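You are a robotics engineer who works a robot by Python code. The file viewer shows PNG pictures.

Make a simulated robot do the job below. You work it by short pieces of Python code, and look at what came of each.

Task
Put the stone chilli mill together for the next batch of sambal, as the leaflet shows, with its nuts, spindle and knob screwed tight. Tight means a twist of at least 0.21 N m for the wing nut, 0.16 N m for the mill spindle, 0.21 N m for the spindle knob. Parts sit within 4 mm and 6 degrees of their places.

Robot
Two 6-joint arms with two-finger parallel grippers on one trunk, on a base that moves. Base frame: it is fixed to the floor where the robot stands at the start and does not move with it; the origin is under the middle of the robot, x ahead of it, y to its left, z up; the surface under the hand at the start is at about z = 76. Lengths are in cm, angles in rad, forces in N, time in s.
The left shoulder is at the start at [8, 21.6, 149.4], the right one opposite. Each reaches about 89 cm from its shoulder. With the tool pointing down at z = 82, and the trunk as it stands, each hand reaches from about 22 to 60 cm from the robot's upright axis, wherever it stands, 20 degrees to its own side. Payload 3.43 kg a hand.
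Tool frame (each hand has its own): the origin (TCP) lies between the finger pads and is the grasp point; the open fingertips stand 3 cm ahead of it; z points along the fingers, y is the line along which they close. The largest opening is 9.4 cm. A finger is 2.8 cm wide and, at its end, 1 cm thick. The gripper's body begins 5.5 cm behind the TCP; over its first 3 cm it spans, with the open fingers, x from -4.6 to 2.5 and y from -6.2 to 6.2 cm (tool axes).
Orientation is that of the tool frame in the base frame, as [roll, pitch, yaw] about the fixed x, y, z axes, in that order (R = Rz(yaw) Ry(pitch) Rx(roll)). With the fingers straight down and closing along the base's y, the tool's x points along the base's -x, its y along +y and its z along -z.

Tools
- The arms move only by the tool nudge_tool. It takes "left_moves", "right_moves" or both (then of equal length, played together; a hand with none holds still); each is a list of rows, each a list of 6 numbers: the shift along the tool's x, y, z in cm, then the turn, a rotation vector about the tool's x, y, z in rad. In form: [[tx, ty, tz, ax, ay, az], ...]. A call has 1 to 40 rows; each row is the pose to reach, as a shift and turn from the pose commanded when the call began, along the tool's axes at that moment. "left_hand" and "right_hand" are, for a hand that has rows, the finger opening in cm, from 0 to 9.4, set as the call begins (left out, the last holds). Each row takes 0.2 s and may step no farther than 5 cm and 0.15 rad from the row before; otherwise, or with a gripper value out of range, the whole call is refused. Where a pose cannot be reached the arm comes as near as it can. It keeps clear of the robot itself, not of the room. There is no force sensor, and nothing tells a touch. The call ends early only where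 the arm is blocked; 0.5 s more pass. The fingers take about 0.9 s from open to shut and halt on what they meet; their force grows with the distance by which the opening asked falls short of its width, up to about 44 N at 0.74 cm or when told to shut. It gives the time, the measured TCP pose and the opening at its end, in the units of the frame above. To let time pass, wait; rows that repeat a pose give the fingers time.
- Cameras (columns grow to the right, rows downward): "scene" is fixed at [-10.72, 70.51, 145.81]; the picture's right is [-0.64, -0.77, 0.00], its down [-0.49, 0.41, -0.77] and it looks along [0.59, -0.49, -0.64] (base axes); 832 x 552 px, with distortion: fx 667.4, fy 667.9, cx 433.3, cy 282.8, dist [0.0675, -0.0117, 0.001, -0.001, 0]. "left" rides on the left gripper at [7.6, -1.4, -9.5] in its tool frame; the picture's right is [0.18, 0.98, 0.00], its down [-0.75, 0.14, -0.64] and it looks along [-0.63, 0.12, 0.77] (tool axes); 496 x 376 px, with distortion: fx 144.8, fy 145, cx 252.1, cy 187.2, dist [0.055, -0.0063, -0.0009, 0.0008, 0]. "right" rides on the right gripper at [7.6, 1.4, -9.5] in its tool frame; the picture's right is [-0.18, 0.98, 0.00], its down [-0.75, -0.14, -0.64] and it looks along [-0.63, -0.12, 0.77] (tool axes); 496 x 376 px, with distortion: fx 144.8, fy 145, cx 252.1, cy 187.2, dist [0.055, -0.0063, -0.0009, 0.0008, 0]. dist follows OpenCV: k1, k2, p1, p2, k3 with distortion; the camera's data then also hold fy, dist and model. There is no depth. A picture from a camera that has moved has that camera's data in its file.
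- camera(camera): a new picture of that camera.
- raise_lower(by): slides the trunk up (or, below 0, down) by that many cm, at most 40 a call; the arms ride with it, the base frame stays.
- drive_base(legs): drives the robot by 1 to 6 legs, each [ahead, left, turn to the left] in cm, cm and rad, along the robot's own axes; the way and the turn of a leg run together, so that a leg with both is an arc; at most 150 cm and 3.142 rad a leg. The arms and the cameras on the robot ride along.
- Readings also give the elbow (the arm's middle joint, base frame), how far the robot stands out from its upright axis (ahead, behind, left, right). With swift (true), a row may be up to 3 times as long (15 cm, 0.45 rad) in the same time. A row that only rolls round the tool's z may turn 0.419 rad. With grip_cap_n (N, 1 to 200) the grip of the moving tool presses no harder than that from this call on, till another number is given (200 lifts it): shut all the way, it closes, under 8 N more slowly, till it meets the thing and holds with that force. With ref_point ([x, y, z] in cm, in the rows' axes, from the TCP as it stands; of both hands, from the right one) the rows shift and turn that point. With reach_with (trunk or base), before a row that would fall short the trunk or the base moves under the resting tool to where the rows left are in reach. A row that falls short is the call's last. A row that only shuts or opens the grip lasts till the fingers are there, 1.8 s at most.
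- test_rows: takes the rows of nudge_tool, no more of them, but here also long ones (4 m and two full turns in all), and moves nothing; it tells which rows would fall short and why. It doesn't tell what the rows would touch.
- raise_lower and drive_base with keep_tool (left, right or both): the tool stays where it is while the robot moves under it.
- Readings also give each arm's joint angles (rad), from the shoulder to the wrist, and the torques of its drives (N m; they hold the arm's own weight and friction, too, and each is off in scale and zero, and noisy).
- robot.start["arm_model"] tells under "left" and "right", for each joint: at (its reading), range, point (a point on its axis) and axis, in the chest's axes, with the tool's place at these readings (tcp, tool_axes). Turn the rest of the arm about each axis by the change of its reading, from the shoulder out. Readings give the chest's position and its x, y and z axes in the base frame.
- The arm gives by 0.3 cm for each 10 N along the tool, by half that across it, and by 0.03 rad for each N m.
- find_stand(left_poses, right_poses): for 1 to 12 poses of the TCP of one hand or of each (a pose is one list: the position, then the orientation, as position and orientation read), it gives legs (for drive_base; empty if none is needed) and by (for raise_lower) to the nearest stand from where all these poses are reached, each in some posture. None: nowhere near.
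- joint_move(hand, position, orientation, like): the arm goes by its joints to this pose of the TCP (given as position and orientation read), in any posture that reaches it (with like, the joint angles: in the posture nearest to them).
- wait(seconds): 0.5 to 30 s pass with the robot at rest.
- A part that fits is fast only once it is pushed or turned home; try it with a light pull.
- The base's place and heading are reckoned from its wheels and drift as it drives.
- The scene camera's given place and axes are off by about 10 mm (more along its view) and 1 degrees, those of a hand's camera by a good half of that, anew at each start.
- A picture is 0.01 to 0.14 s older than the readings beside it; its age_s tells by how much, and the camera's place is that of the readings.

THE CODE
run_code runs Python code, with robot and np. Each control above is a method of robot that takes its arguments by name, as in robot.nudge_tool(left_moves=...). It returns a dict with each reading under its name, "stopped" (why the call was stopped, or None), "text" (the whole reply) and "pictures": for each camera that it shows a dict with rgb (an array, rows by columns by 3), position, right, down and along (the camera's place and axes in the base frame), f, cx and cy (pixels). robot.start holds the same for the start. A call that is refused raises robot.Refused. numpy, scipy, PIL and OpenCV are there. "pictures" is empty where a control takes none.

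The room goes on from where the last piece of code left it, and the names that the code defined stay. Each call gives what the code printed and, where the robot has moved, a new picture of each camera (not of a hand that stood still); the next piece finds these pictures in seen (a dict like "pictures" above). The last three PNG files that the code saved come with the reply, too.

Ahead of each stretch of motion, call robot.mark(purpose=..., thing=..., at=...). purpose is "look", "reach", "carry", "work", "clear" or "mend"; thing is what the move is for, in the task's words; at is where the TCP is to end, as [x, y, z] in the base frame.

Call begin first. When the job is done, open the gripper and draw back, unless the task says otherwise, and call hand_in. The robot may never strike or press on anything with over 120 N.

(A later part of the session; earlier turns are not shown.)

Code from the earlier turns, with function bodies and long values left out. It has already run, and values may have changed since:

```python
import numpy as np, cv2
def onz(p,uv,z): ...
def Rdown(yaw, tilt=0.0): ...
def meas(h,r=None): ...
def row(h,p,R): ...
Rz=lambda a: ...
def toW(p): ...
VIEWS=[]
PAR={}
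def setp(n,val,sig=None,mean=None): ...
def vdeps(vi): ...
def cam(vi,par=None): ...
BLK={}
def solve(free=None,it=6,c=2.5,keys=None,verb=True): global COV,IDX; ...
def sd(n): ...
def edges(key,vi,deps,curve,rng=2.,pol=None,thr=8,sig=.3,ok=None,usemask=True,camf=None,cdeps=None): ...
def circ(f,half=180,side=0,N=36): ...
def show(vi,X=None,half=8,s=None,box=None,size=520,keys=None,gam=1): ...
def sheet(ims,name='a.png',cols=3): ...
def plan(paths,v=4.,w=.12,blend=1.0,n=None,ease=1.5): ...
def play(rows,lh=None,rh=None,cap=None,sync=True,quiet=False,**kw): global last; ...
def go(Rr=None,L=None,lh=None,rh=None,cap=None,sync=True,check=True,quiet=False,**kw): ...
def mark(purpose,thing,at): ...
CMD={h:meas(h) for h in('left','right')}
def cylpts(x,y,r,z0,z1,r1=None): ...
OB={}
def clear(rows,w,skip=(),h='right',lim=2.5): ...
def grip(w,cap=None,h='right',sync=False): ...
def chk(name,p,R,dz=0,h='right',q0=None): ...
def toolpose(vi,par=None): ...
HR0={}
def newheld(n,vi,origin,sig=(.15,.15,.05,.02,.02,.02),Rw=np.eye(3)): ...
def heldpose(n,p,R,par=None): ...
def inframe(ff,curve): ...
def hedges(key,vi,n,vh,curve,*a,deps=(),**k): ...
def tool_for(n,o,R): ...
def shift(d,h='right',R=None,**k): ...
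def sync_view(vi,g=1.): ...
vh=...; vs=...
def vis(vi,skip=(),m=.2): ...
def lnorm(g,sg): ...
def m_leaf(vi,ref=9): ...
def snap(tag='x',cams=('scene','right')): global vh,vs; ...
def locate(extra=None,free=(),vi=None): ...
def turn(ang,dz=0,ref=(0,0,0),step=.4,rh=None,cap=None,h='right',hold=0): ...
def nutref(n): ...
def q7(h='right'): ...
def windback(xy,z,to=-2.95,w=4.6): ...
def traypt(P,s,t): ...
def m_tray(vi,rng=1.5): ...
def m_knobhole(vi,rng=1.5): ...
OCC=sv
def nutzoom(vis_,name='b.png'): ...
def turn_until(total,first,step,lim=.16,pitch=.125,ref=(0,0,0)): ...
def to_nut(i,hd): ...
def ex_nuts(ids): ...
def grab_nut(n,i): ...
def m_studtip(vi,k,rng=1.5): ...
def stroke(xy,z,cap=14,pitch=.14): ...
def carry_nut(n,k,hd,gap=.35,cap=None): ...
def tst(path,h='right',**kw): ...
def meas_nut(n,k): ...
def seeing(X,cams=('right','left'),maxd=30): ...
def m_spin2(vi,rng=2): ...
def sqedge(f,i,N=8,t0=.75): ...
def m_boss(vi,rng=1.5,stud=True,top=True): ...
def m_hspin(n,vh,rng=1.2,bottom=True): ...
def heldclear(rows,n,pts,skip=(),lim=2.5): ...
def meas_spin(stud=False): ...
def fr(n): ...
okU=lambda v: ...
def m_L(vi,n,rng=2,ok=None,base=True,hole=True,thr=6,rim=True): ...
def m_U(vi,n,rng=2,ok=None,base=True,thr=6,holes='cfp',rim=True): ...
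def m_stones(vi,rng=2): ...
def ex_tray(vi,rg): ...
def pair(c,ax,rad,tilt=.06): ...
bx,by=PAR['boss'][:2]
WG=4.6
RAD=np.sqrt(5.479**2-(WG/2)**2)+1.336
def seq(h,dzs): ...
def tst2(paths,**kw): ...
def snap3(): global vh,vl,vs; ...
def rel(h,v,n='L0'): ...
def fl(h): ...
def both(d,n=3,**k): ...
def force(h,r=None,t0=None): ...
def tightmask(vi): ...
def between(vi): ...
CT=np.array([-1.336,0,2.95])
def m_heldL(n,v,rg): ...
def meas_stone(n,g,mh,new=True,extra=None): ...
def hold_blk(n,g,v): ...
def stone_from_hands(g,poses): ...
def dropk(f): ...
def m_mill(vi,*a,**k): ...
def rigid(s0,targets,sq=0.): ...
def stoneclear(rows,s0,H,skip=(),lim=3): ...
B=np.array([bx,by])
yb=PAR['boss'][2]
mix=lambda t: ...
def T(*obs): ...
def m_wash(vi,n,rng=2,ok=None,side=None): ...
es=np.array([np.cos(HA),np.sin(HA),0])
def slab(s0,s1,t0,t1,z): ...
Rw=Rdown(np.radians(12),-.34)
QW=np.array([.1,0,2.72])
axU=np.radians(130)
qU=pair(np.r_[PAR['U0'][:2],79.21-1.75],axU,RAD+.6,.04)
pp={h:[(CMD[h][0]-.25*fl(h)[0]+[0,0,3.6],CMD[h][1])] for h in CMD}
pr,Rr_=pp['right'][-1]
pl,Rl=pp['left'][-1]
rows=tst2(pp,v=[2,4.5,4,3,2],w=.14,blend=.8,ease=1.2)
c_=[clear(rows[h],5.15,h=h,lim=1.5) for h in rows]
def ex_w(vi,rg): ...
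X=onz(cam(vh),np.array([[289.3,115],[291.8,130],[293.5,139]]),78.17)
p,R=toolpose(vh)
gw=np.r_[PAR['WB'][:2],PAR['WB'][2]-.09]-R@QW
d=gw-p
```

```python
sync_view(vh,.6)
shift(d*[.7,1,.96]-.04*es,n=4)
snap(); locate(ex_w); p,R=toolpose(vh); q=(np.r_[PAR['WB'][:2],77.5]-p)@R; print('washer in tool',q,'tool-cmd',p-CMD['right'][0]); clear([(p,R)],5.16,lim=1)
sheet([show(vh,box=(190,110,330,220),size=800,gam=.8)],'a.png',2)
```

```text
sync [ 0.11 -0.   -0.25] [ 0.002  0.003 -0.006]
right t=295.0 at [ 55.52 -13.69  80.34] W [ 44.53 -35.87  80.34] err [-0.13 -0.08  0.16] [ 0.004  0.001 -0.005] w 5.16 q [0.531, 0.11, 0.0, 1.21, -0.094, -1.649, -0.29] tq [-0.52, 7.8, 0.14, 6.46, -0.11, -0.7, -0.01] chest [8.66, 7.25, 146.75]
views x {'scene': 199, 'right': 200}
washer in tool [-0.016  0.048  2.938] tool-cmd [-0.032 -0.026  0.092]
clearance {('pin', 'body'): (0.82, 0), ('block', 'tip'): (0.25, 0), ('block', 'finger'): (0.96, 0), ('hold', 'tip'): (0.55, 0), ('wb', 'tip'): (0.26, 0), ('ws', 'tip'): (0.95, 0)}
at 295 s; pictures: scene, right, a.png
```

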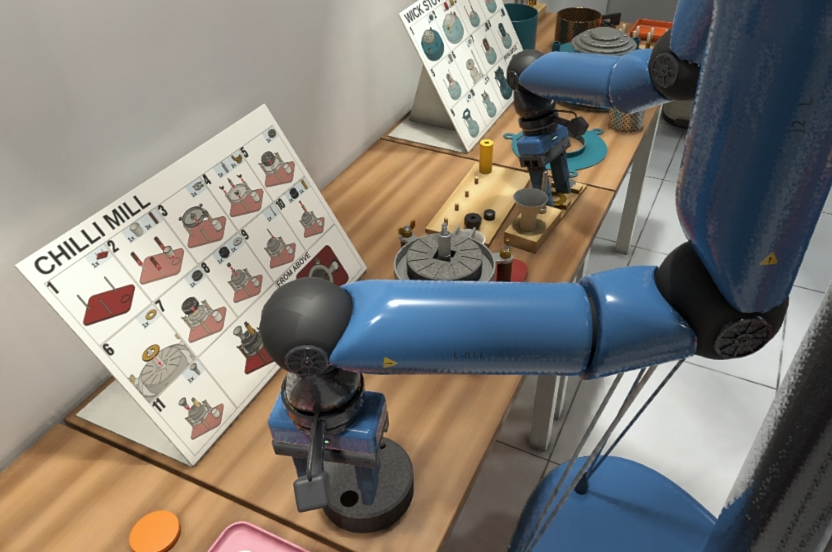

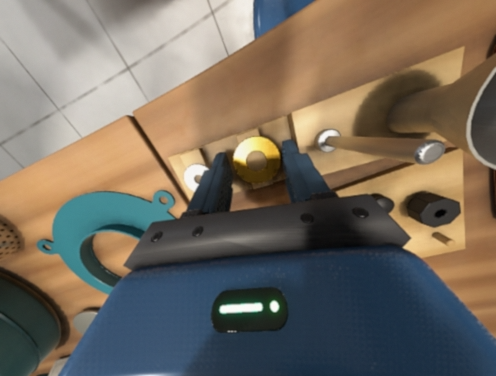

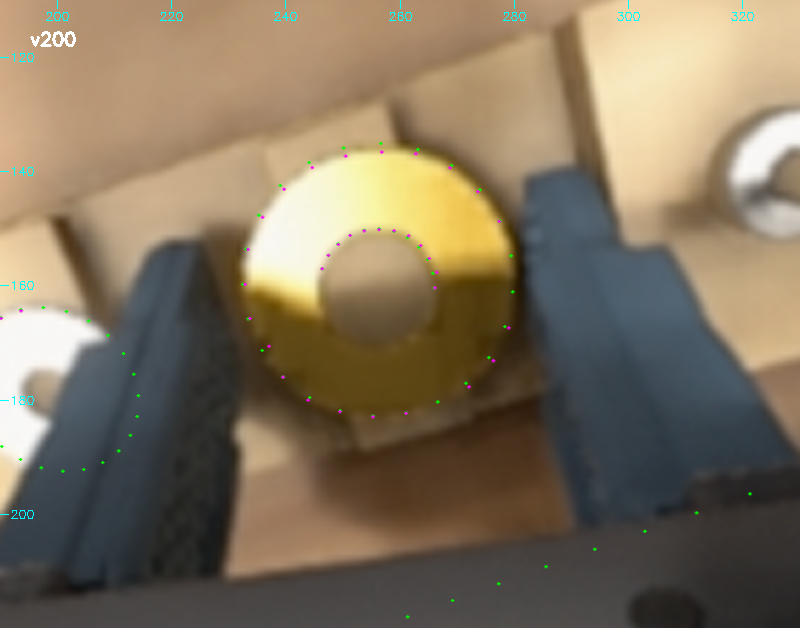

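```python
shift([0,0,-.24],n=1); grip(0,cap=18)
snap(); OB.pop('wb'); locate(ex_w)
p,R=toolpose(vh); q=(np.r_[PAR['WB'][:3]]-p)@R; print('washer top in tool',q)
newheld('HW',vh,p+R@[q[0],0,q[2]],(.1,.1,.06,.02,.02,.02))
def m_hw(n,vh,k,rng=1.5,ok=None):
    S=PAR[k].copy()
    hedges('o',vh,n,vh,circ(lambda P:(0,0,0,S[3]),50,180,14),rng,thr=5,usemask=False,ok=ok)
    hedges('n',vh,n,vh,circ(lambda P:(0,0,-.12,S[3]),50,0,14),rng,thr=5,usemask=False,ok=ok)
    hedges('i',vh,n,vh,circ(lambda P:(0,0,0,S[4]),100,0,14),rng,thr=5,usemask=False,ok=ok)
for it in range(3): m_hw('HW',vh,'WB'); solve(['HW'],verb=False)
print(HR0['HW']@PAR['HW'][:3],PAR['HW'][3:])
sheet([show(vh,box=(190,110,330,220),size=800,gam=.8)],'a.png',2)
```

```text
right t=295.6 at [ 55.49 -13.74  80.23] W [ 44.48 -35.9   80.23] err [-0.16 -0.13  0.29] [ 0.004  0.001 -0.005] w 5.16 q [0.531, 0.113, 0.0, 1.199, -0.094, -1.641, -0.29] tq [-1.0, 7.0, 0.21, 6.97, -0.07, -0.7, -0.02] chest [8.65, 7.25, 146.75]
right t=296.8 at [ 55.45 -13.79  80.22] W [ 44.43 -35.93  80.22] err [-0.2  -0.18  0.28] [0.001 0.001 0.001] w 4.47 q [0.531, 0.112, 0.0, 1.201, -0.098, -1.639, -0.293] tq [-0.36, 7.28, 0.16, 6.18, -0.12, -0.74, -0.03] chest [8.65, 7.26, 146.75]
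views x {'scene': 201, 'right': 202}
washer top in tool [0.122 0.04  2.55 ]
[ 0.108 -0.05   2.544] [-0.016 -0.007 -0.   ]
at 297 s; pictures: scene, right, a.png
```

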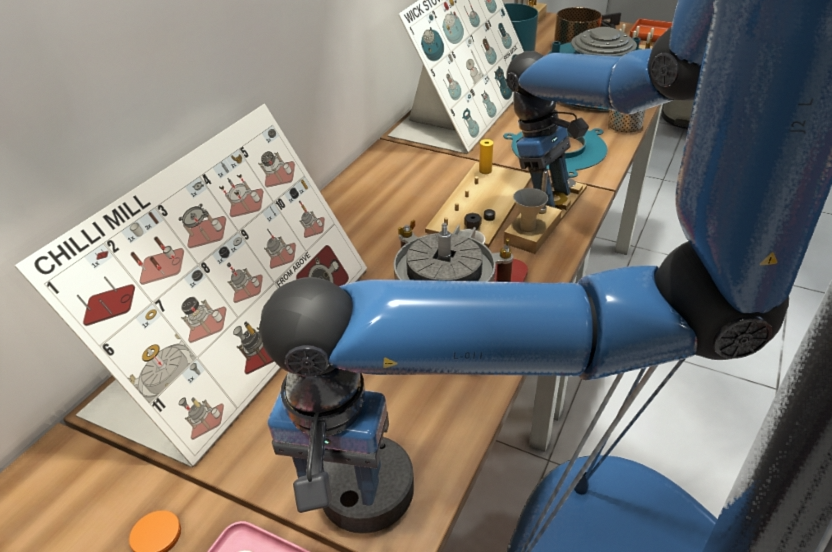

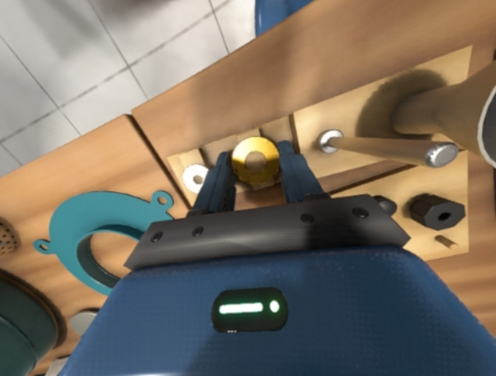

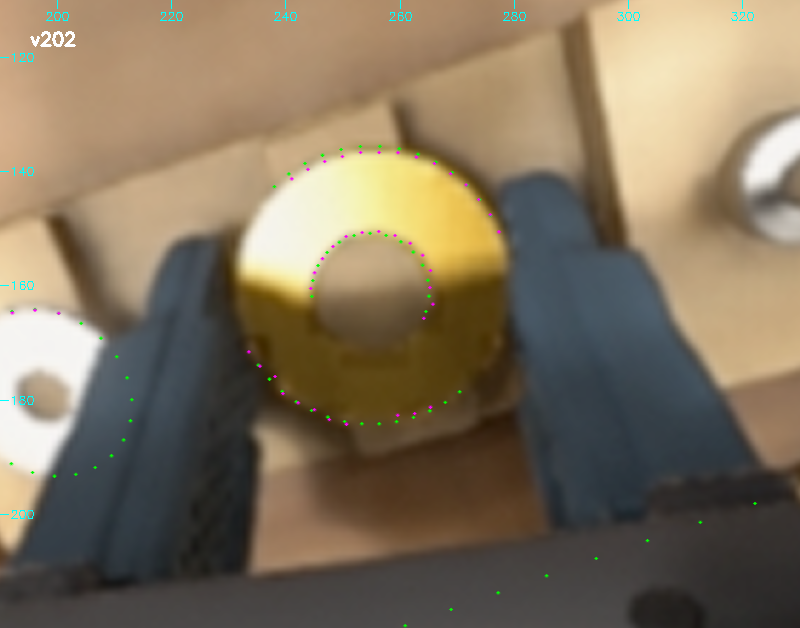

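```python
sync_view(vh,.6)
p0,R0=CMD['right']; o0,A0=heldpose('HW',p0,R0); print(o0,A0[:,2])
def wpose(n,o,hd,R0=R0): R=Rz(np.radians(hd)-yaw0)@R0; return (tool_for(n,o,R),R)
yaw0=np.radians(12)
path=[wpose('HW',o0+[0,0,3],12),wpose('HW',o0+[.6,.2,10.5],40),wpose('HW',np.r_[(.5*o0[:2]+.5*B),93],100),wpose('HW',np.r_[B+[.1,-.6],93.3],146),wpose('HW',np.r_[B,92.4],146),wpose('HW',np.r_[B,91.2],146)]
rows=tst2({'right':path},v=[2,3.5,4.5,4.5,1.5,1.],w=.14,blend=.7)
clear(rows['right'],4.5,lim=2); heldclear(rows['right'],'HW',np.vstack([cylpts(0,0,r_,-.2,0) for r_ in(.97,1.6,2.29)]))
```

```text
sync [-0.04 -0.01  0.01] [0.001 0.    0.002]
[ 54.709 -13.858  77.584] [-0.007  0.016  1.   ]
22 every row is in reach
clearance {('pin', 'finger'): (1.52, 0), ('pin', 'body'): (0.9, 0), ('block', 'tip'): (0.58, 0), ('block', 'finger'): (1.28, 0), ('ribB', 'tip'): (0.96, 0), ('ribS', 'tip'): (1.63, 0), ('hold', 'tip'): (0.88, 0), ('ws', 'tip'): (1.29, 0), ('pin', 'tip'): (1.71, 6), ('spindle', 'tip'): (0.79, 18)}
held clearance {'block': (1.74, 0), 'ribB': (0.61, 0), 'hold': (1.58, 0), 'ws': (2.31, 0), 'spindle': (0.5, 19)}
at 297 s; pictures: scene
```

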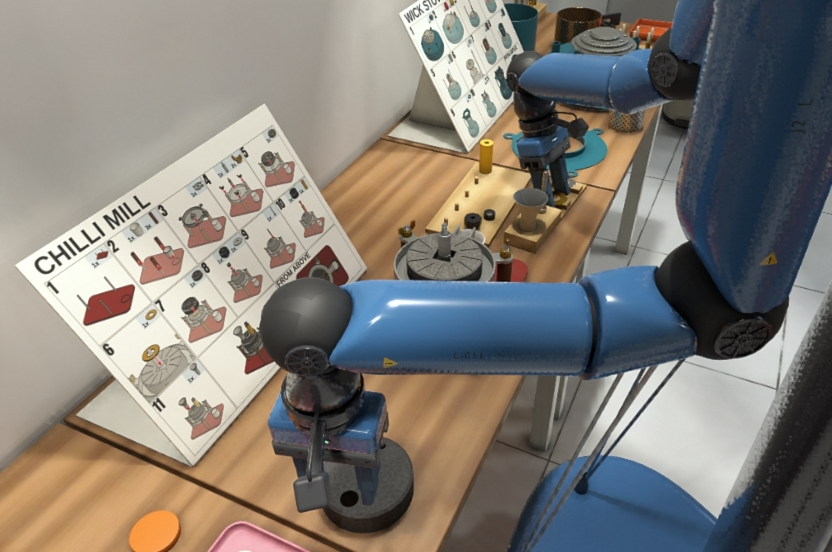

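```python
path=[wpose('HW',o0+[0,0,3],12),wpose('HW',o0+[.6,.2,10.5],40),wpose('HW',np.r_[(.5*o0[:2]+.5*B),93.3],100),wpose('HW',np.r_[B+[.05,-.2],93.8],146),wpose('HW',np.r_[B,92.6],146),wpose('HW',np.r_[B,91.1],146)]
rows=tst2({'right':path},v=[2,3.5,4.5,4.5,1.2,.9],w=.14,blend=.7)
clear(rows['right'],4.5,lim=1.4)
mark('carry','brass washer',wpose('HW',np.r_[B,87.7],146)[0])
r=play(rows,sync=False)
setp('LM',[bx,by,83.72,0,0,yb],[.1,.1,.1,.003,.003,.03])
for it in range(3): m_L(196,'LM',2,ok=lambda X,uv:uv[:,1]<278,base=False,hole=False); solve(['LM'],verb=False)
print('lower stone',PAR['LM'],sd('LM'))
def meas_w(n,k,ref,extra=None):
    snap(); 
    o_=heldpose(n,*toolpose(vh))[0]; OCC['held']=(o_[0],o_[1],PAR[k][3],o_[2]-.2,o_[2])
    locate(extra); OCC.pop('held')
    for it in range(2): m_hw(n,vh,k); solve([n,'v%d'%vh],verb=False)
    o_,A=heldpose(n,*toolpose(vh)); d=o_-ref
    print('washer top minus ref',d,'axis',A[:,2],'tool-cmd',toolpose(vh)[0]-CMD['right'][0],HR0[n]@PAR[n][:3])
    sheet([show(vh,box=(170,80,340,220),size=850,gam=.8),show(vs,np.r_[B,89],half=7,size=700)],'a.png',2); return d
d=meas_w('HW','WB',np.r_[B,90.3],lambda vi,rg:m_L(vi,'LM',rg,ok=vis(vi,['lowM','pan']),base=False,hole=False))
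```

```text
23 every row is in reach
clearance {('pin', 'body'): (0.9, 0), ('block', 'tip'): (0.58, 0), ('block', 'finger'): (1.28, 0), ('ribB', 'tip'): (0.96, 0), ('hold', 'tip'): (0.87, 0), ('ws', 'tip'): (1.29, 0), ('spindle', 'tip'): (1.09, 18)}
right t=301.7 at [45.21 20.86 93.54] W [49.79 -0.2  93.54] err [-0.07 -0.05  0.08] [-0.001  0.007 -0.002] w 4.47 q [-0.724, 0.03, 0.0, 1.728, -0.34, -1.813, -1.459] tq [-0.86, 6.75, 0.17, 8.6, -0.48, -0.29, -0.01] chest [8.65, 7.29, 146.75]
lower stone [46.116 20.468 83.694 -0.    -0.     0.516] [0.059 0.052 0.061 0.003 0.003 0.03 ]
views x {'scene': 203, 'right': 204}
washer top minus ref [-0.134 -0.002  0.768] axis [-0.001 -0.011  1.   ] tool-cmd [-0.076 -0.011  0.017] [ 0.052 -0.025  2.572]
at 302 s; pictures: scene, right, a.png
```

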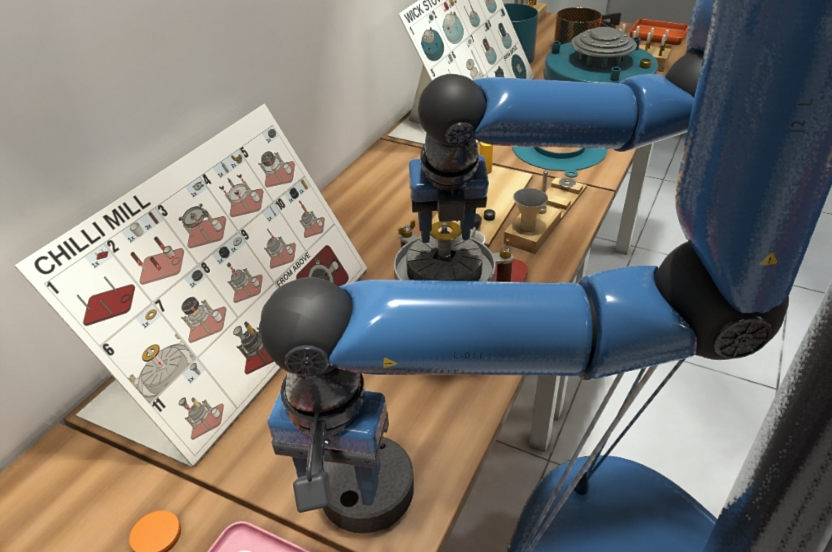

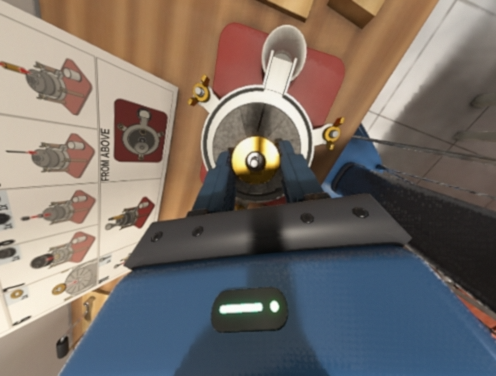

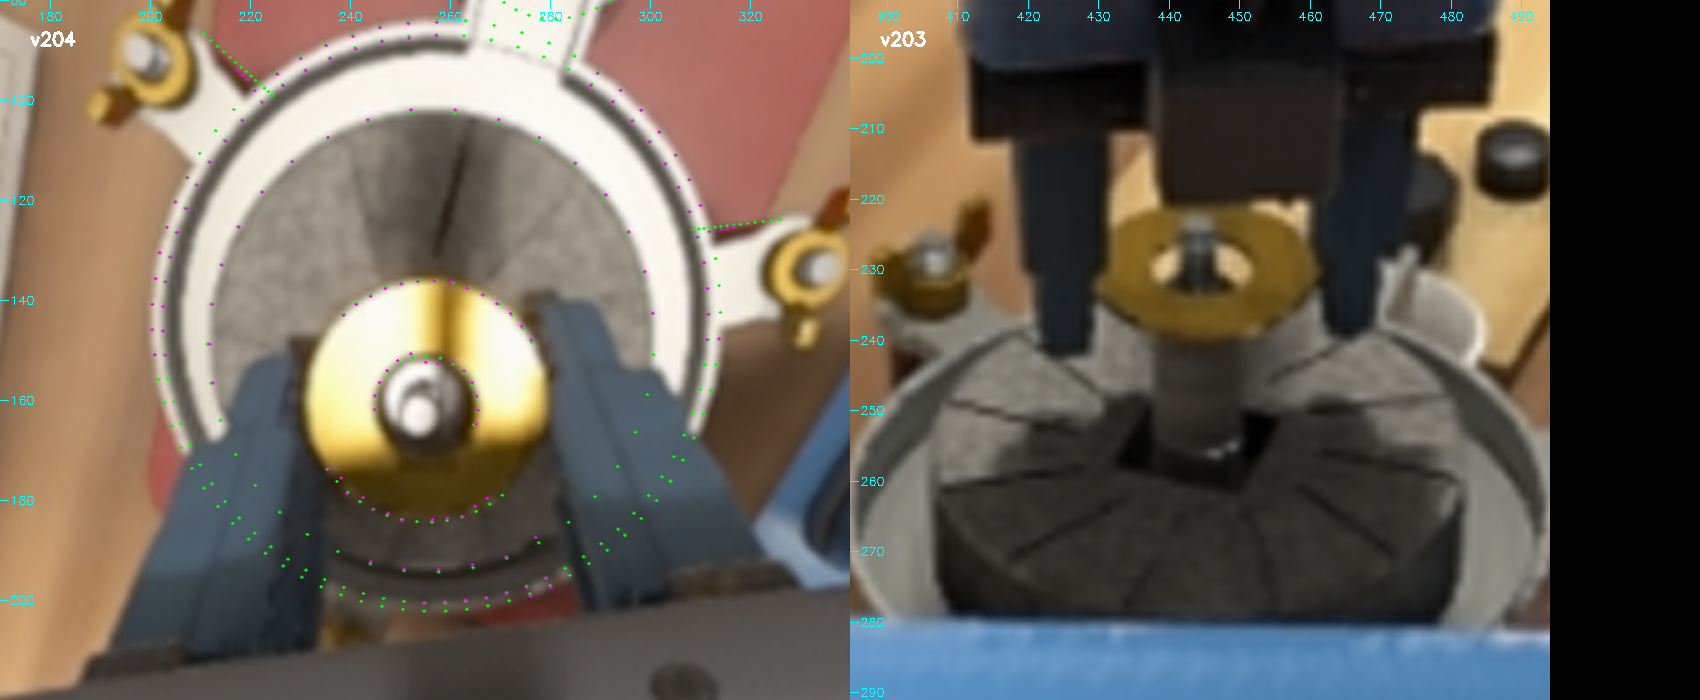

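```python
p0,R0=CMD['right']; z0=90.3+d[2]
path=[(p0+[.12,0,-.3],R0),(p0+[.13,0,-1.3],R0),(p0+[.13,0,87.9-z0],R0)]
r=go(path,v=[.2,.45,.9],blend=.6,sync=False)
d=meas_w('HW','WB',np.r_[B,86.95],lambda vi,rg:m_L(vi,'LM',rg,ok=vis(vi,['lowM','pan']),base=False,hole=False))
```

```text
right t=303.6 at [45.29 20.84 90.42] W [49.85 -0.25 90.42] err [-0.12 -0.07  0.13] [-0.001  0.007 -0.002] w 4.47 q [-0.721, 0.028, 0.0, 1.63, -0.333, -1.719, -1.428] tq [-0.49, 6.93, 0.23, 8.5, -0.38, -0.24, 0.0] chest [8.66, 7.26, 146.75]
views x {'scene': 205, 'right': 206}
washer top minus ref [-0.04  -0.048  0.957] axis [ 0.    -0.017  1.   ] tool-cmd [-0.106 -0.047  0.055] [ 0.045 -0.018  2.601]
at 304 s; pictures: scene, right, a.png
```

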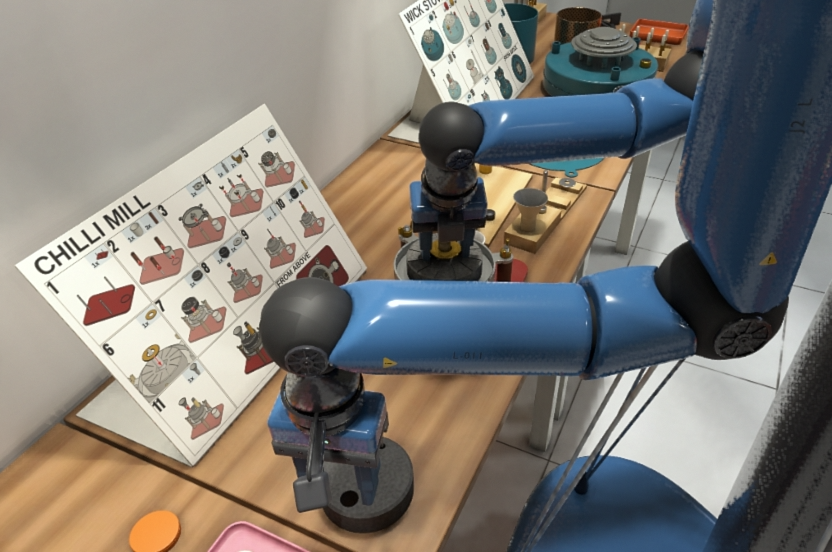

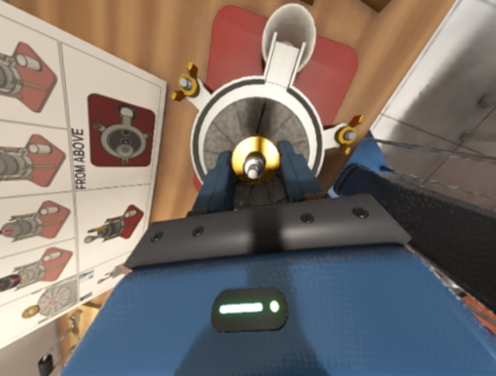

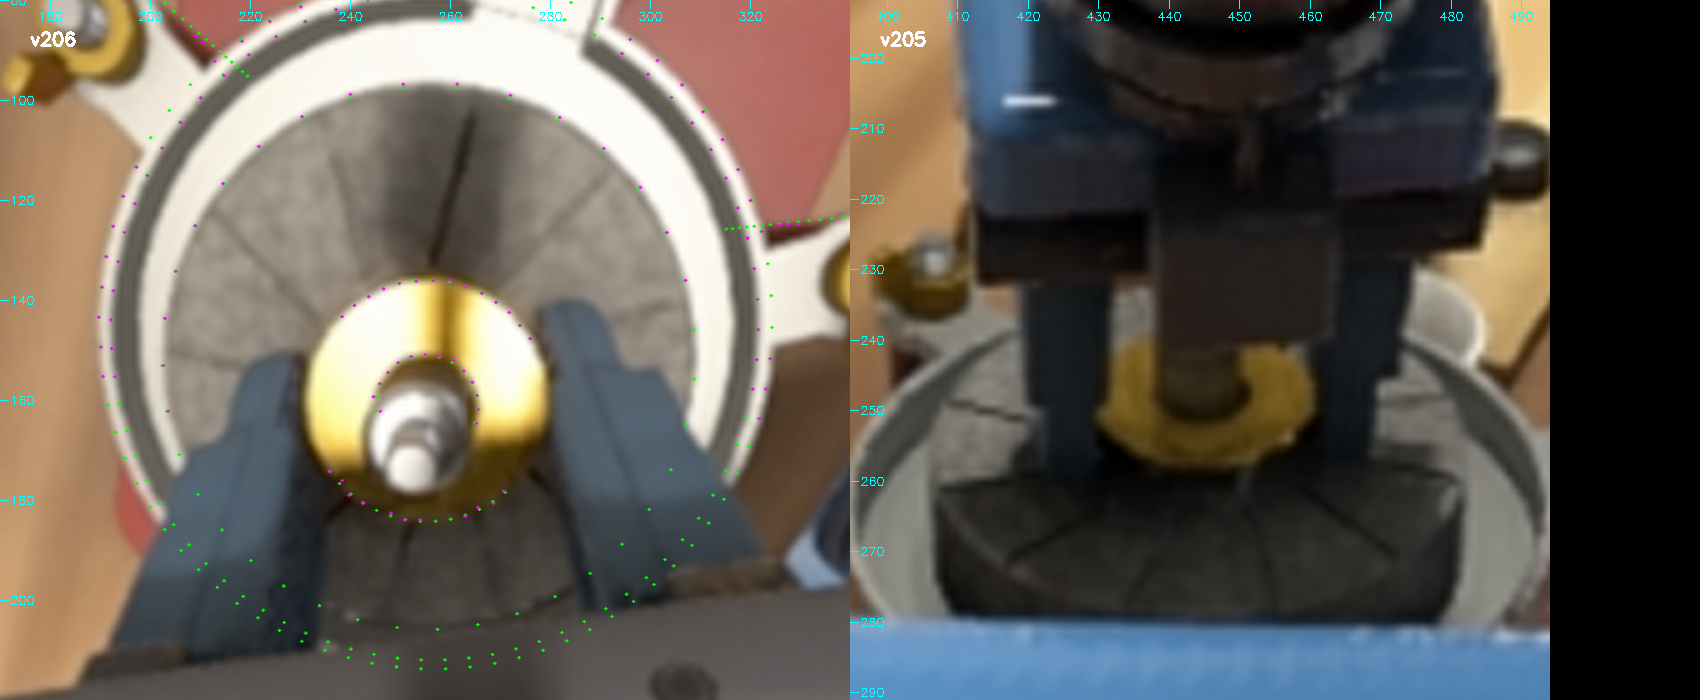

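```python
sync_view(vh,.7)
mark('clear','brass washer',CMD['right'][0]+[0,0,4]); grip(5.3,cap=200)
snap(); sheet([show(vh,box=(170,80,340,220),size=700,gam=.8),show(vs,np.r_[B,89],half=7,size=600)],'a.png',2)
cU=np.r_[PAR['U0'][:2],79.21-1.7+3.5]
def right_to(q2):
    p0,R0=CMD['right']; f,l=fl('right')
    return [(p0+2.2*f+[0,0,2.6],R0),(p0+6*f+[0,0,3.5],Rdown(np.radians(142),-.25)),(q2[0]+[1,-1,5],q2[1]),(q2[0],q2[1])]
for ax in(120,125,130,135):
    q=pair(cU,np.radians(ax),RAD-.7,.04); q2=pair(cU,np.radians(ax),RAD+.6,.04); q3=pair([bx,by,95.2],np.radians(ax+4.1),RAD-.7,.04)
    pp={'right':right_to(q2['right']),'left':[q2['left']]*4}
    for h in pp: pp[h]+=[q[h],(q[h][0]+[0,0,2]+.3*(q3[h][0]-q[h][0])*[1,1,1.5],q[h][1]),(q[h][0]+(q3[h][0]-q[h][0])*[.6,.6,1],q3[h][1]),q3[h]]
    rr=plan(pp,n=40,blend=0.); print(ax,robot.test_rows(**{h+'_moves':[row(h,*x) for x in rr[h]] for h in rr})['text']); chk('r',*q['right'])
```

```text
sync [-0.11 -0.05  0.05] [0.    0.006 0.003]
right t=304.3 at [45.28 20.85 90.42] W [49.85 -0.24 90.42] err [-0.05 -0.03  0.09] [-0.     0.004 -0.003] w 5.28 q [-0.721, 0.028, 0.0, 1.63, -0.333, -1.717, -1.428] tq [-0.91, 6.81, 0.37, 8.0, -0.45, -0.33, -0.04] chest [8.64, 7.25, 146.75]
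views x {'scene': 207, 'right': 208}
120 every row is in reach
r 0 [-1.    0.56  0.    0.7   0.03 -1.22 -0.67] err 0.00 margin 0.66 j4 elbow [ 31.   0. 118.]
125 every row is in reach
r 0 [-0.99  0.58  0.    0.66  0.03 -1.21 -0.76] err 0.00 margin 0.63 j4 elbow [ 31.   0. 118.]
130 every row is in reach
r 0 [-0.99  0.6   0.    0.62  0.03 -1.19 -0.86] err 0.00 margin 0.58 j4 elbow [ 32.   1. 119.]
135 every row is in reach
r 0 [-0.98  0.63  0.    0.56  0.04 -1.17 -0.96] err 0.00 margin 0.53 j4 elbow [ 32.   2. 120.]
at 304 s; pictures: scene, right, a.png
```

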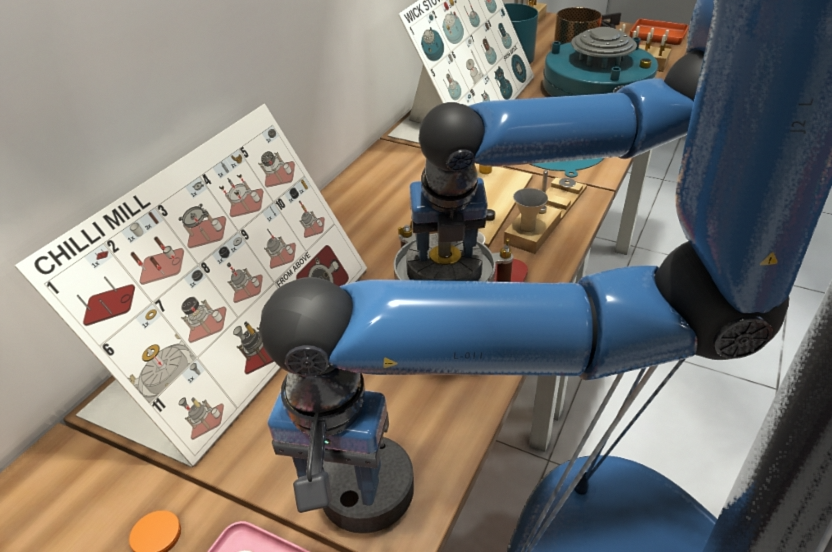

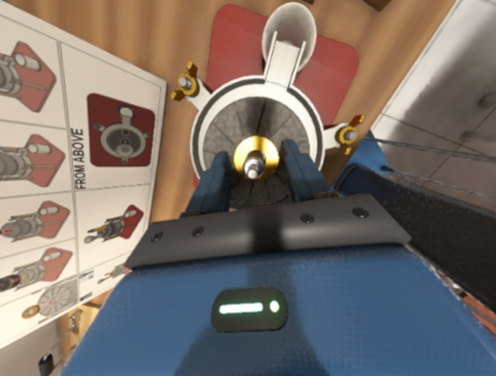

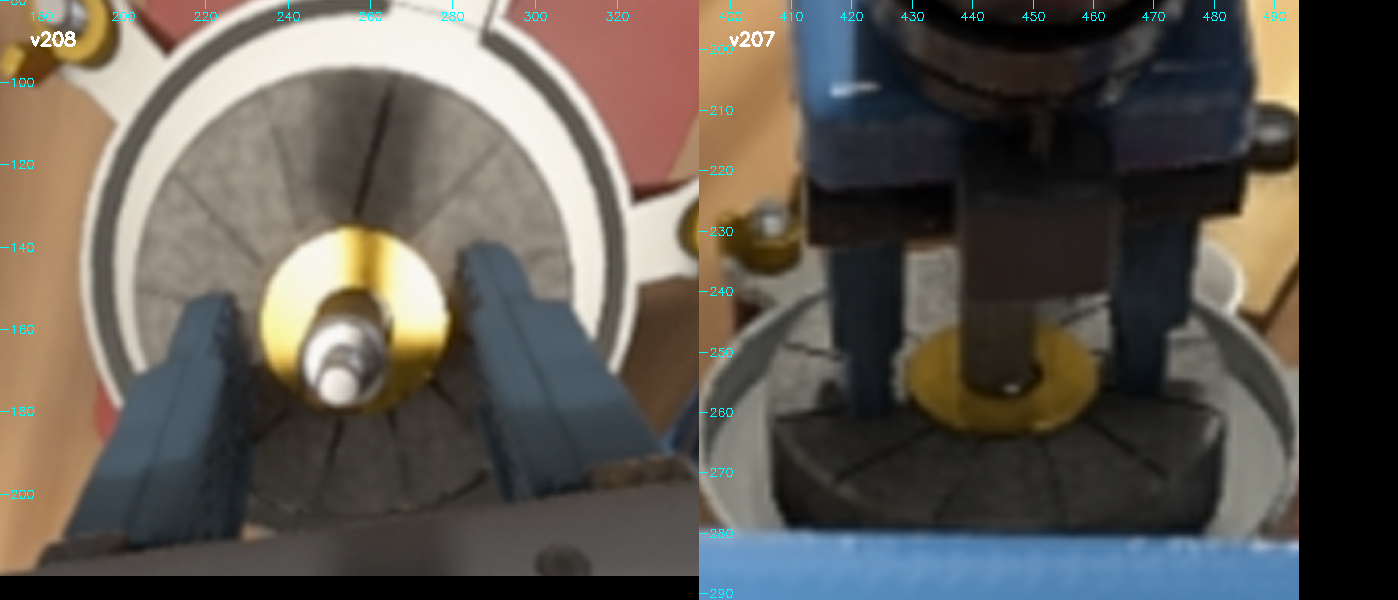

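```python
tr=onz(cam(197),np.array([[228,85.],[236,97],[280,120],[330,144],[345,140]]),77.2); print(toW(tr).round(1), toW(PAR['U0'][:3]))
OB['pink']=np.vstack([a+(b-a)*np.linspace(0,1,20)[:,None] for a,b in zip(tr[:-1],tr[1:])])
axU=np.radians(128); q2=pair(cU,axU,RAD+.6,.04)
for h in q2: clear([(q2[h][0]-[0,0,3.5],q2[h][1])],WG,h=h,lim=4)
pl,Rl=CMD['left']
pp={'right':right_to(q2['right']),'left':[(pl,Rl),(pl,Rl),(q2['left'][0]+[0,0,4],q2['left'][1]),q2['left']]}
rows=tst2(pp,v=[2.2,3,4.5,2.2],w=.12,blend=.8)
c_=clear(rows['right'],4.6,lim=2)
```

```text
[[39.  41.5 77.2]
 [40.3 40.8 77.2]
 [46.9 40.9 77.2]
 [55.8 41.2 77.2]
 [57.3 42.6 77.2]] [45.963 31.077 75.646]
clearance {('nut3', 'cam'): (3.8, 0), ('upp', 'tip'): (0.5, 0), ('upp', 'finger'): (0.9, 0)}
clearance {('upp', 'tip'): (0.5, 0), ('upp', 'finger'): (0.9, 0), ('pink', 'tip'): (1.1, 0), ('pink', 'finger'): (2.73, 0)}
11 every row is in reach
clearance {('spindle', 'tip'): (1.37, 0), ('spindle', 'finger'): (1.41, 0), ('lowM', 'tip'): (0.83, 0)}
at 304 s; pictures: scene
```

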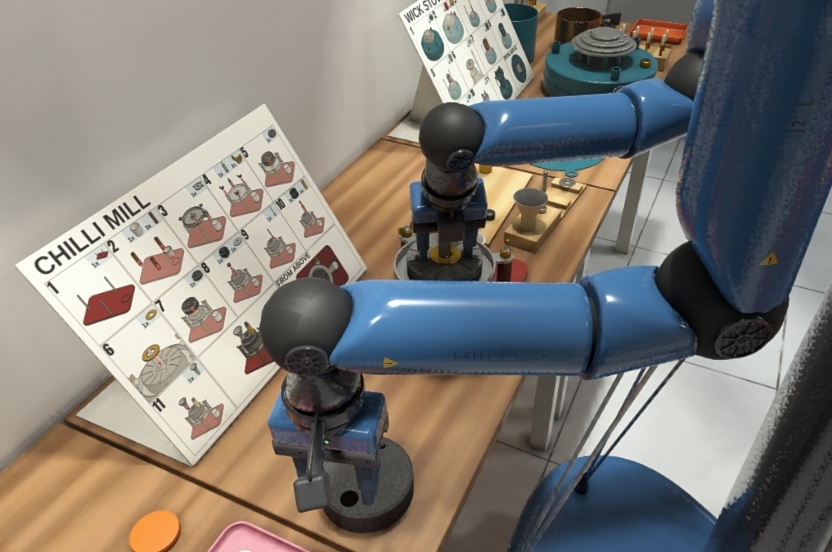

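```python
mark('reach','upper stone',q2['right'][0]-[0,0,3.5])
rows=plan(pp,v=[2,2.8,4,2],w=.12,blend=.8)
r=play(rows,sync=False)
snap3()
for v in(vl,vh): locate(vi=v); print(v,PAR['v%d'%v],sd('v%d'%v))
eL=rel('left',vl,'U0'); eR=rel('right',vh,'U0')
sheet([show(vl,box=(0,0,496,376),size=900),show(vh,box=(0,0,496,376),size=900),show(vl,box=(195,125,315,235),size=700,gam=.6),show(vh,box=(195,115,315,225),size=700,gam=.6)],'a.png',2)
```

```text
right t=307.3 at [32.79 42.24 84.35] W [47.57 24.42 84.35] err [-0.06  0.19  0.25] [-0.002 -0.002 -0.004] w 5.28 q [-0.97, 0.538, 0.0, 0.74, 0.028, -1.248, -0.834] tq [-0.76, 12.64, 0.05, 7.63, 0.08, -0.29, -0.06] chest [8.64, 7.23, 146.75]
left t=307.3 at [24.   53.14 84.24] W [44.21 38.02 84.24] err [-0.19  0.01  0.14] [-0.004 -0.002 -0.001] w 4.54 q [0.517, -0.169, 0.0, 1.679, 0.042, -1.524, -1.862] tq [0.05, 5.17, -0.05, 6.96, 0.03, 0.02, 0.06] chest [8.64, 7.23, 146.75]
views x {'scene': 209, 'left': 210, 'right': 211}
210 [-0.001 -0.001 -0.001  0.206 -0.097  0.056] [0.001 0.001 0.001 0.02  0.025 0.03 ]
211 [-0.     0.    -0.001  0.138 -0.024  0.006] [0.001 0.001 0.001 0.027 0.022 0.029]
left stone ahead 6.815 left -0.015 tip above base 5.482 heading -52.06 z axis 0.044 -0.001 tool-cmd [ 0.07 -0.05  0.12] reading-cmd [-0.19  0.01  0.14]
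right stone ahead 6.935 left 0.149 tip above base 5.444 heading 127.86 z axis 0.039 -0.005 tool-cmd [0.11 0.05 0.08] reading-cmd [-0.06  0.19  0.25]
at 307 s; pictures: scene, right, left, a.png
```

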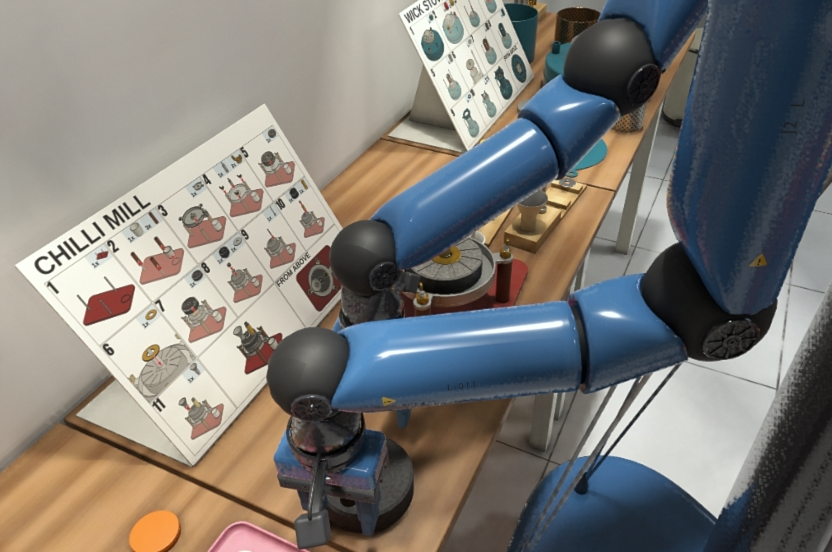

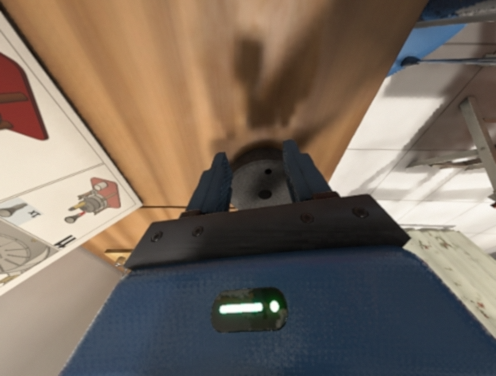

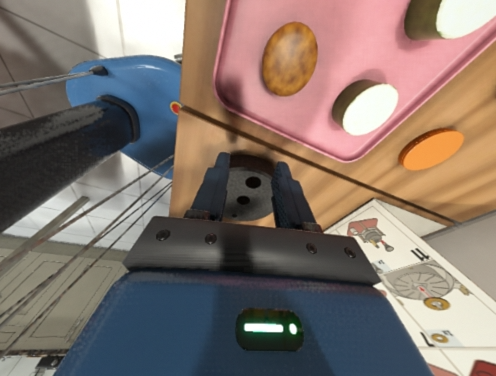

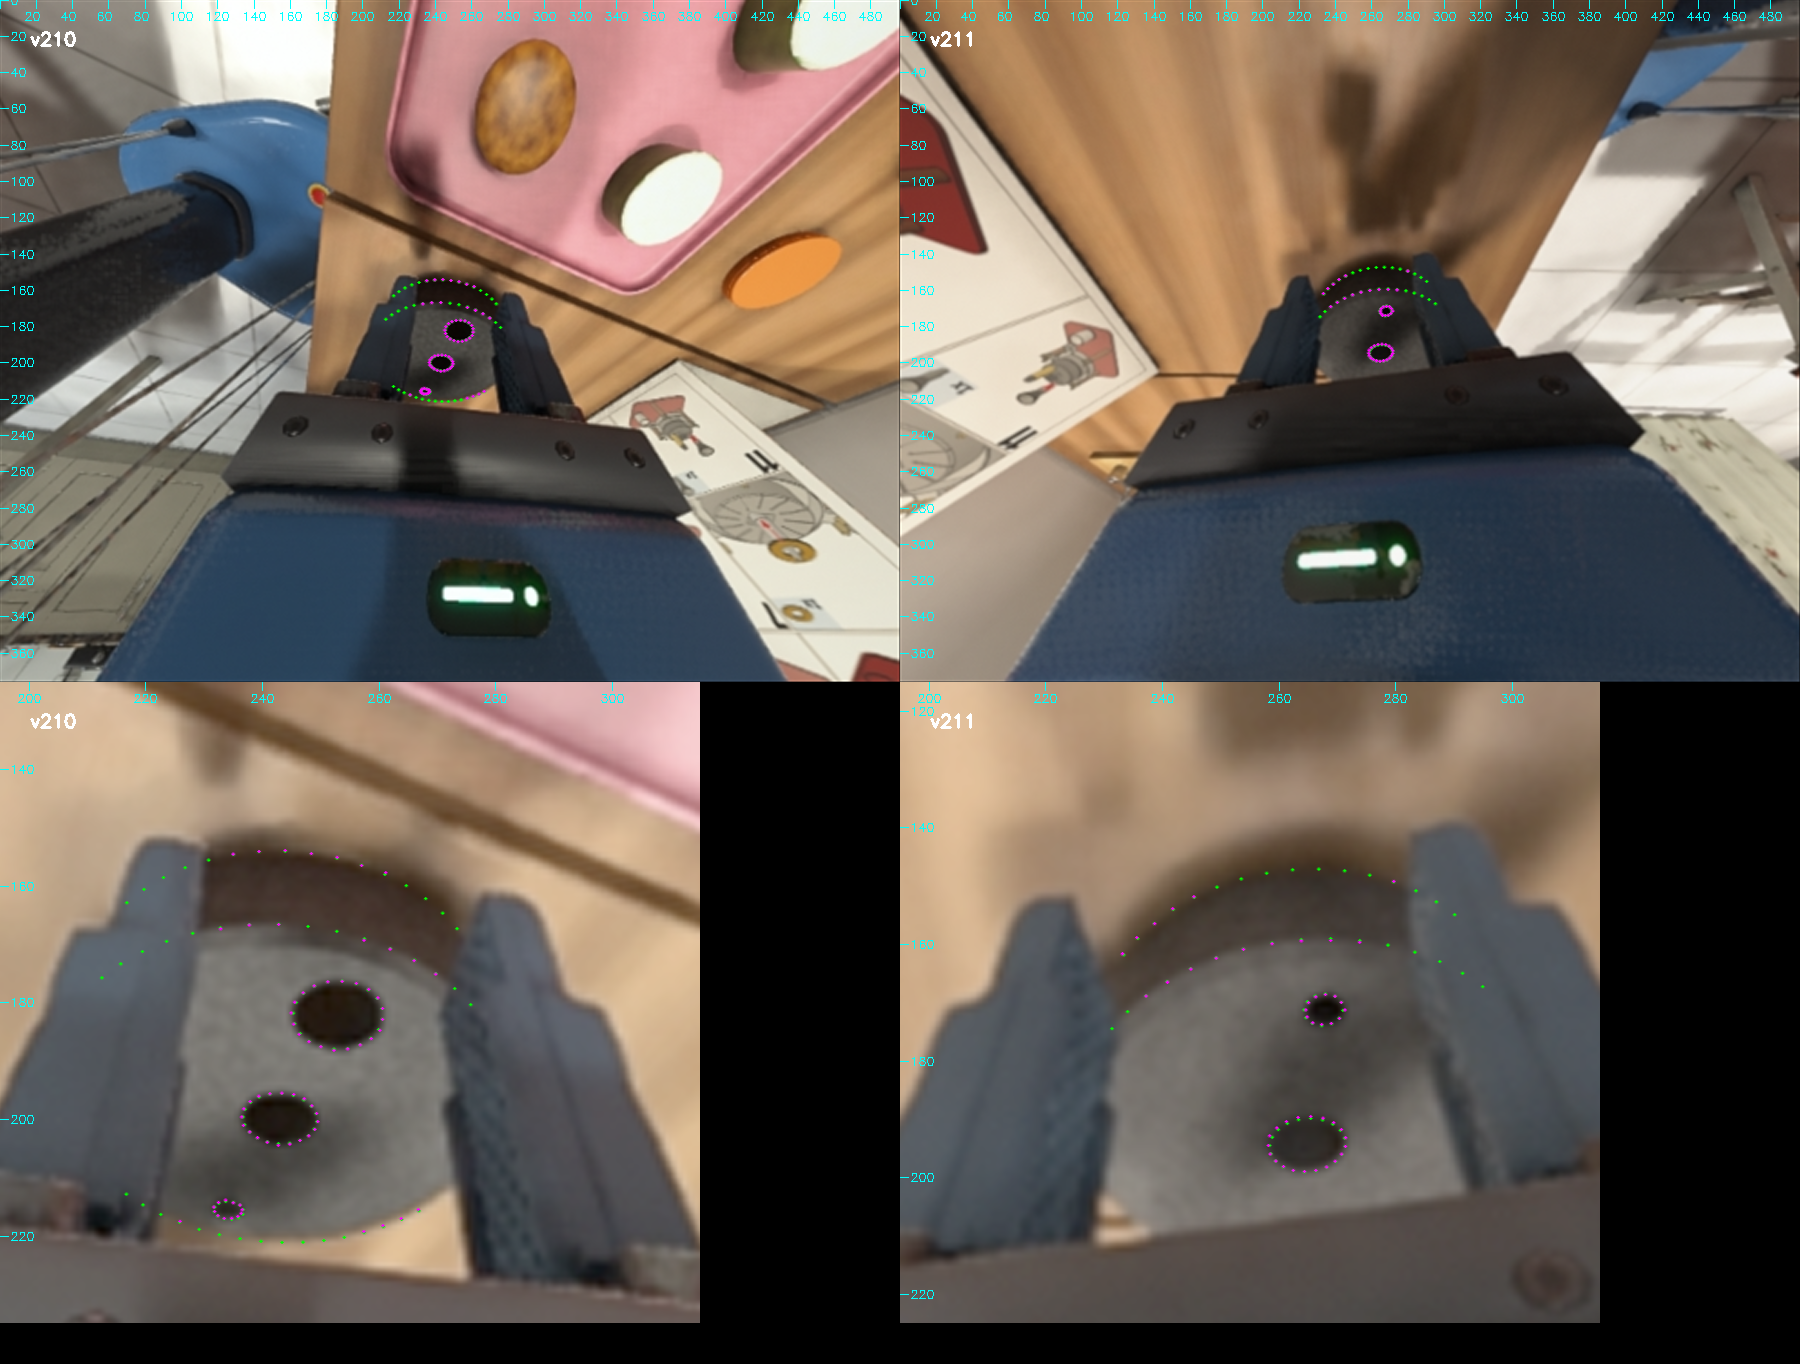

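```python
sync_view(vl,.6); sync_view(vh,.6)
r=robot.raise_lower(by=-3.4); last=r
for h in CMD: CMD[h]=(CMD[h][0]+[0,0,-3.4],CMD[h][1]); print(h,meas(h)[0]-CMD[h][0])
T0={h:np.array(last[h+'_joint torques']) for h in CMD}
r=both({'left':(.48+.68,-.01,0),'right':(.62+.68,.12,0.03)},n=5,rh=4.6)
print('force',{h:force(h) for h in CMD})
snap3(); va=(vl,vh)
def m_heldU(n,v,rg):
    F=fr(n); ok=between(v); e=lambda k,c,**kw:edges(n+k,v,[n,'US'],inframe(F,c),rg,ok=ok,usemask=False,thr=4,**kw)
    e('n',circ(lambda P:(0,0,P['US'][1],P['US'][0]),35,0,20),pol=(-1,-1,-1))
    e('c',circ(lambda P:(0,0,P['US'][2],P['US'][3]),N=20),pol=(1,1,1))
    e('f',circ(lambda P:(0,P['US'][4],P['US'][2],P['US'][5]),N=20),pol=(1,1,1))
    e('p',circ(lambda P:(0,-P['US'][6],P['US'][2],P['US'][7]),N=12),pol=(1,1,1))
def hold_blk(n,g,v):
    h=VIEWS[v]['cam']; k=g+h; Q=Rz(GOFF.get(g,0))
    def fn(P):
        p,R=toolpose(v,P); o_,A=fr(n)(P); A=A@Q; y=A.T@R[:,1]*(-1 if h=='right' else 1)
        return np.r_[(A.T@(p+R@CT-o_)-P[k][:3])/.025,(y[1:]-P[k][3:])/.008]
    BLK['hold',n,v]=(vdeps(v)+[n,k],fn)
GOFF={'gU':axU-np.pi/2-PAR['U0'][5]}
_sfh=stone_from_hands
def stone_from_hands(g,poses):
    s=_sfh(g,poses); s[5]-=GOFF.get(g,0); return s
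OCC.pop('upp'); OB.pop('upp')
setp('U1',PAR['U0'],[.2,.2,.01,1e-4,1e-4,.02]); setp('gUleft',[0,5.01,2.2,0,0],[.03,.04,.3,.01,.02]); setp('gUright',[0,-4.98,2.2,0,0],[.03,.04,.3,.01,.02])
for it in range(4):
    for v in va: m_leaf(v); m_heldU('U1',v,2.5 if it<2 else 1.5); hold_blk('U1','gU',v)
    solve(['U1','gUleft','gUright']+['v%d'%v for v in va],verb=it==3)
print(PAR['U1'],PAR['gUleft'],PAR['gUright'],[PAR['v%d'%v] for v in va])
sheet([show(vl,box=(195,135,315,235),size=700,gam=.6),show(vh,box=(195,125,315,225),size=700,gam=.6)],'a.png',2)
```

```text
sync [ 0.07 -0.05  0.12] [-0.004 -0.001 -0.001]
sync [0.11 0.05 0.08] [ 0.002 -0.004 -0.003]
left [-0.106  0.108  0.162]
right [0.124 0.1   0.064]
left t=309.6 at [24.53 52.69 80.82] W [44.5  37.39 80.82] err [-0.41  0.51  0.05] [ 0.018  0.014 -0.003] w 4.62 q [0.478, -0.173, 0.0, 1.672, 0.017, -1.506, -1.826] tq [-6.28, 2.47, -0.03, 4.54, 5.38, -1.0, 0.28] chest [8.47, 7.29, 143.64]
right t=309.6 at [32.36 42.67 80.72] W [47.36 25.   80.72] err [ 0.34 -0.36 -0.06] [-0.021 -0.013 -0.003] w 4.61 q [-0.986, 0.586, 0.0, 0.639, 0.014, -1.213, -0.812] tq [-10.96, 17.6, 0.21, 11.35, 3.99, 3.64, 0.11] chest [8.47, 7.29, 143.64]
force {'left': array([23.2,  1.1, -1.7]), 'right': array([24.6,  1. , -9.7])}
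views x {'scene': 212, 'left': 213, 'right': 214}
rms 0.47 N 63
[28.462 47.59  75.646  0.    -0.     0.441] [ 0.012  5.036  2.298 -0.001 -0.001] [-0.009 -4.99   2.124  0.001  0.001] [array([-0.   , -0.001, -0.001,  0.01 , -0.154,  0.021]), array([ 0.   ,  0.   , -0.   ,  0.03 ,  0.06 ,  0.026])]
at 310 s; pictures: scene, right, left, a.png
```

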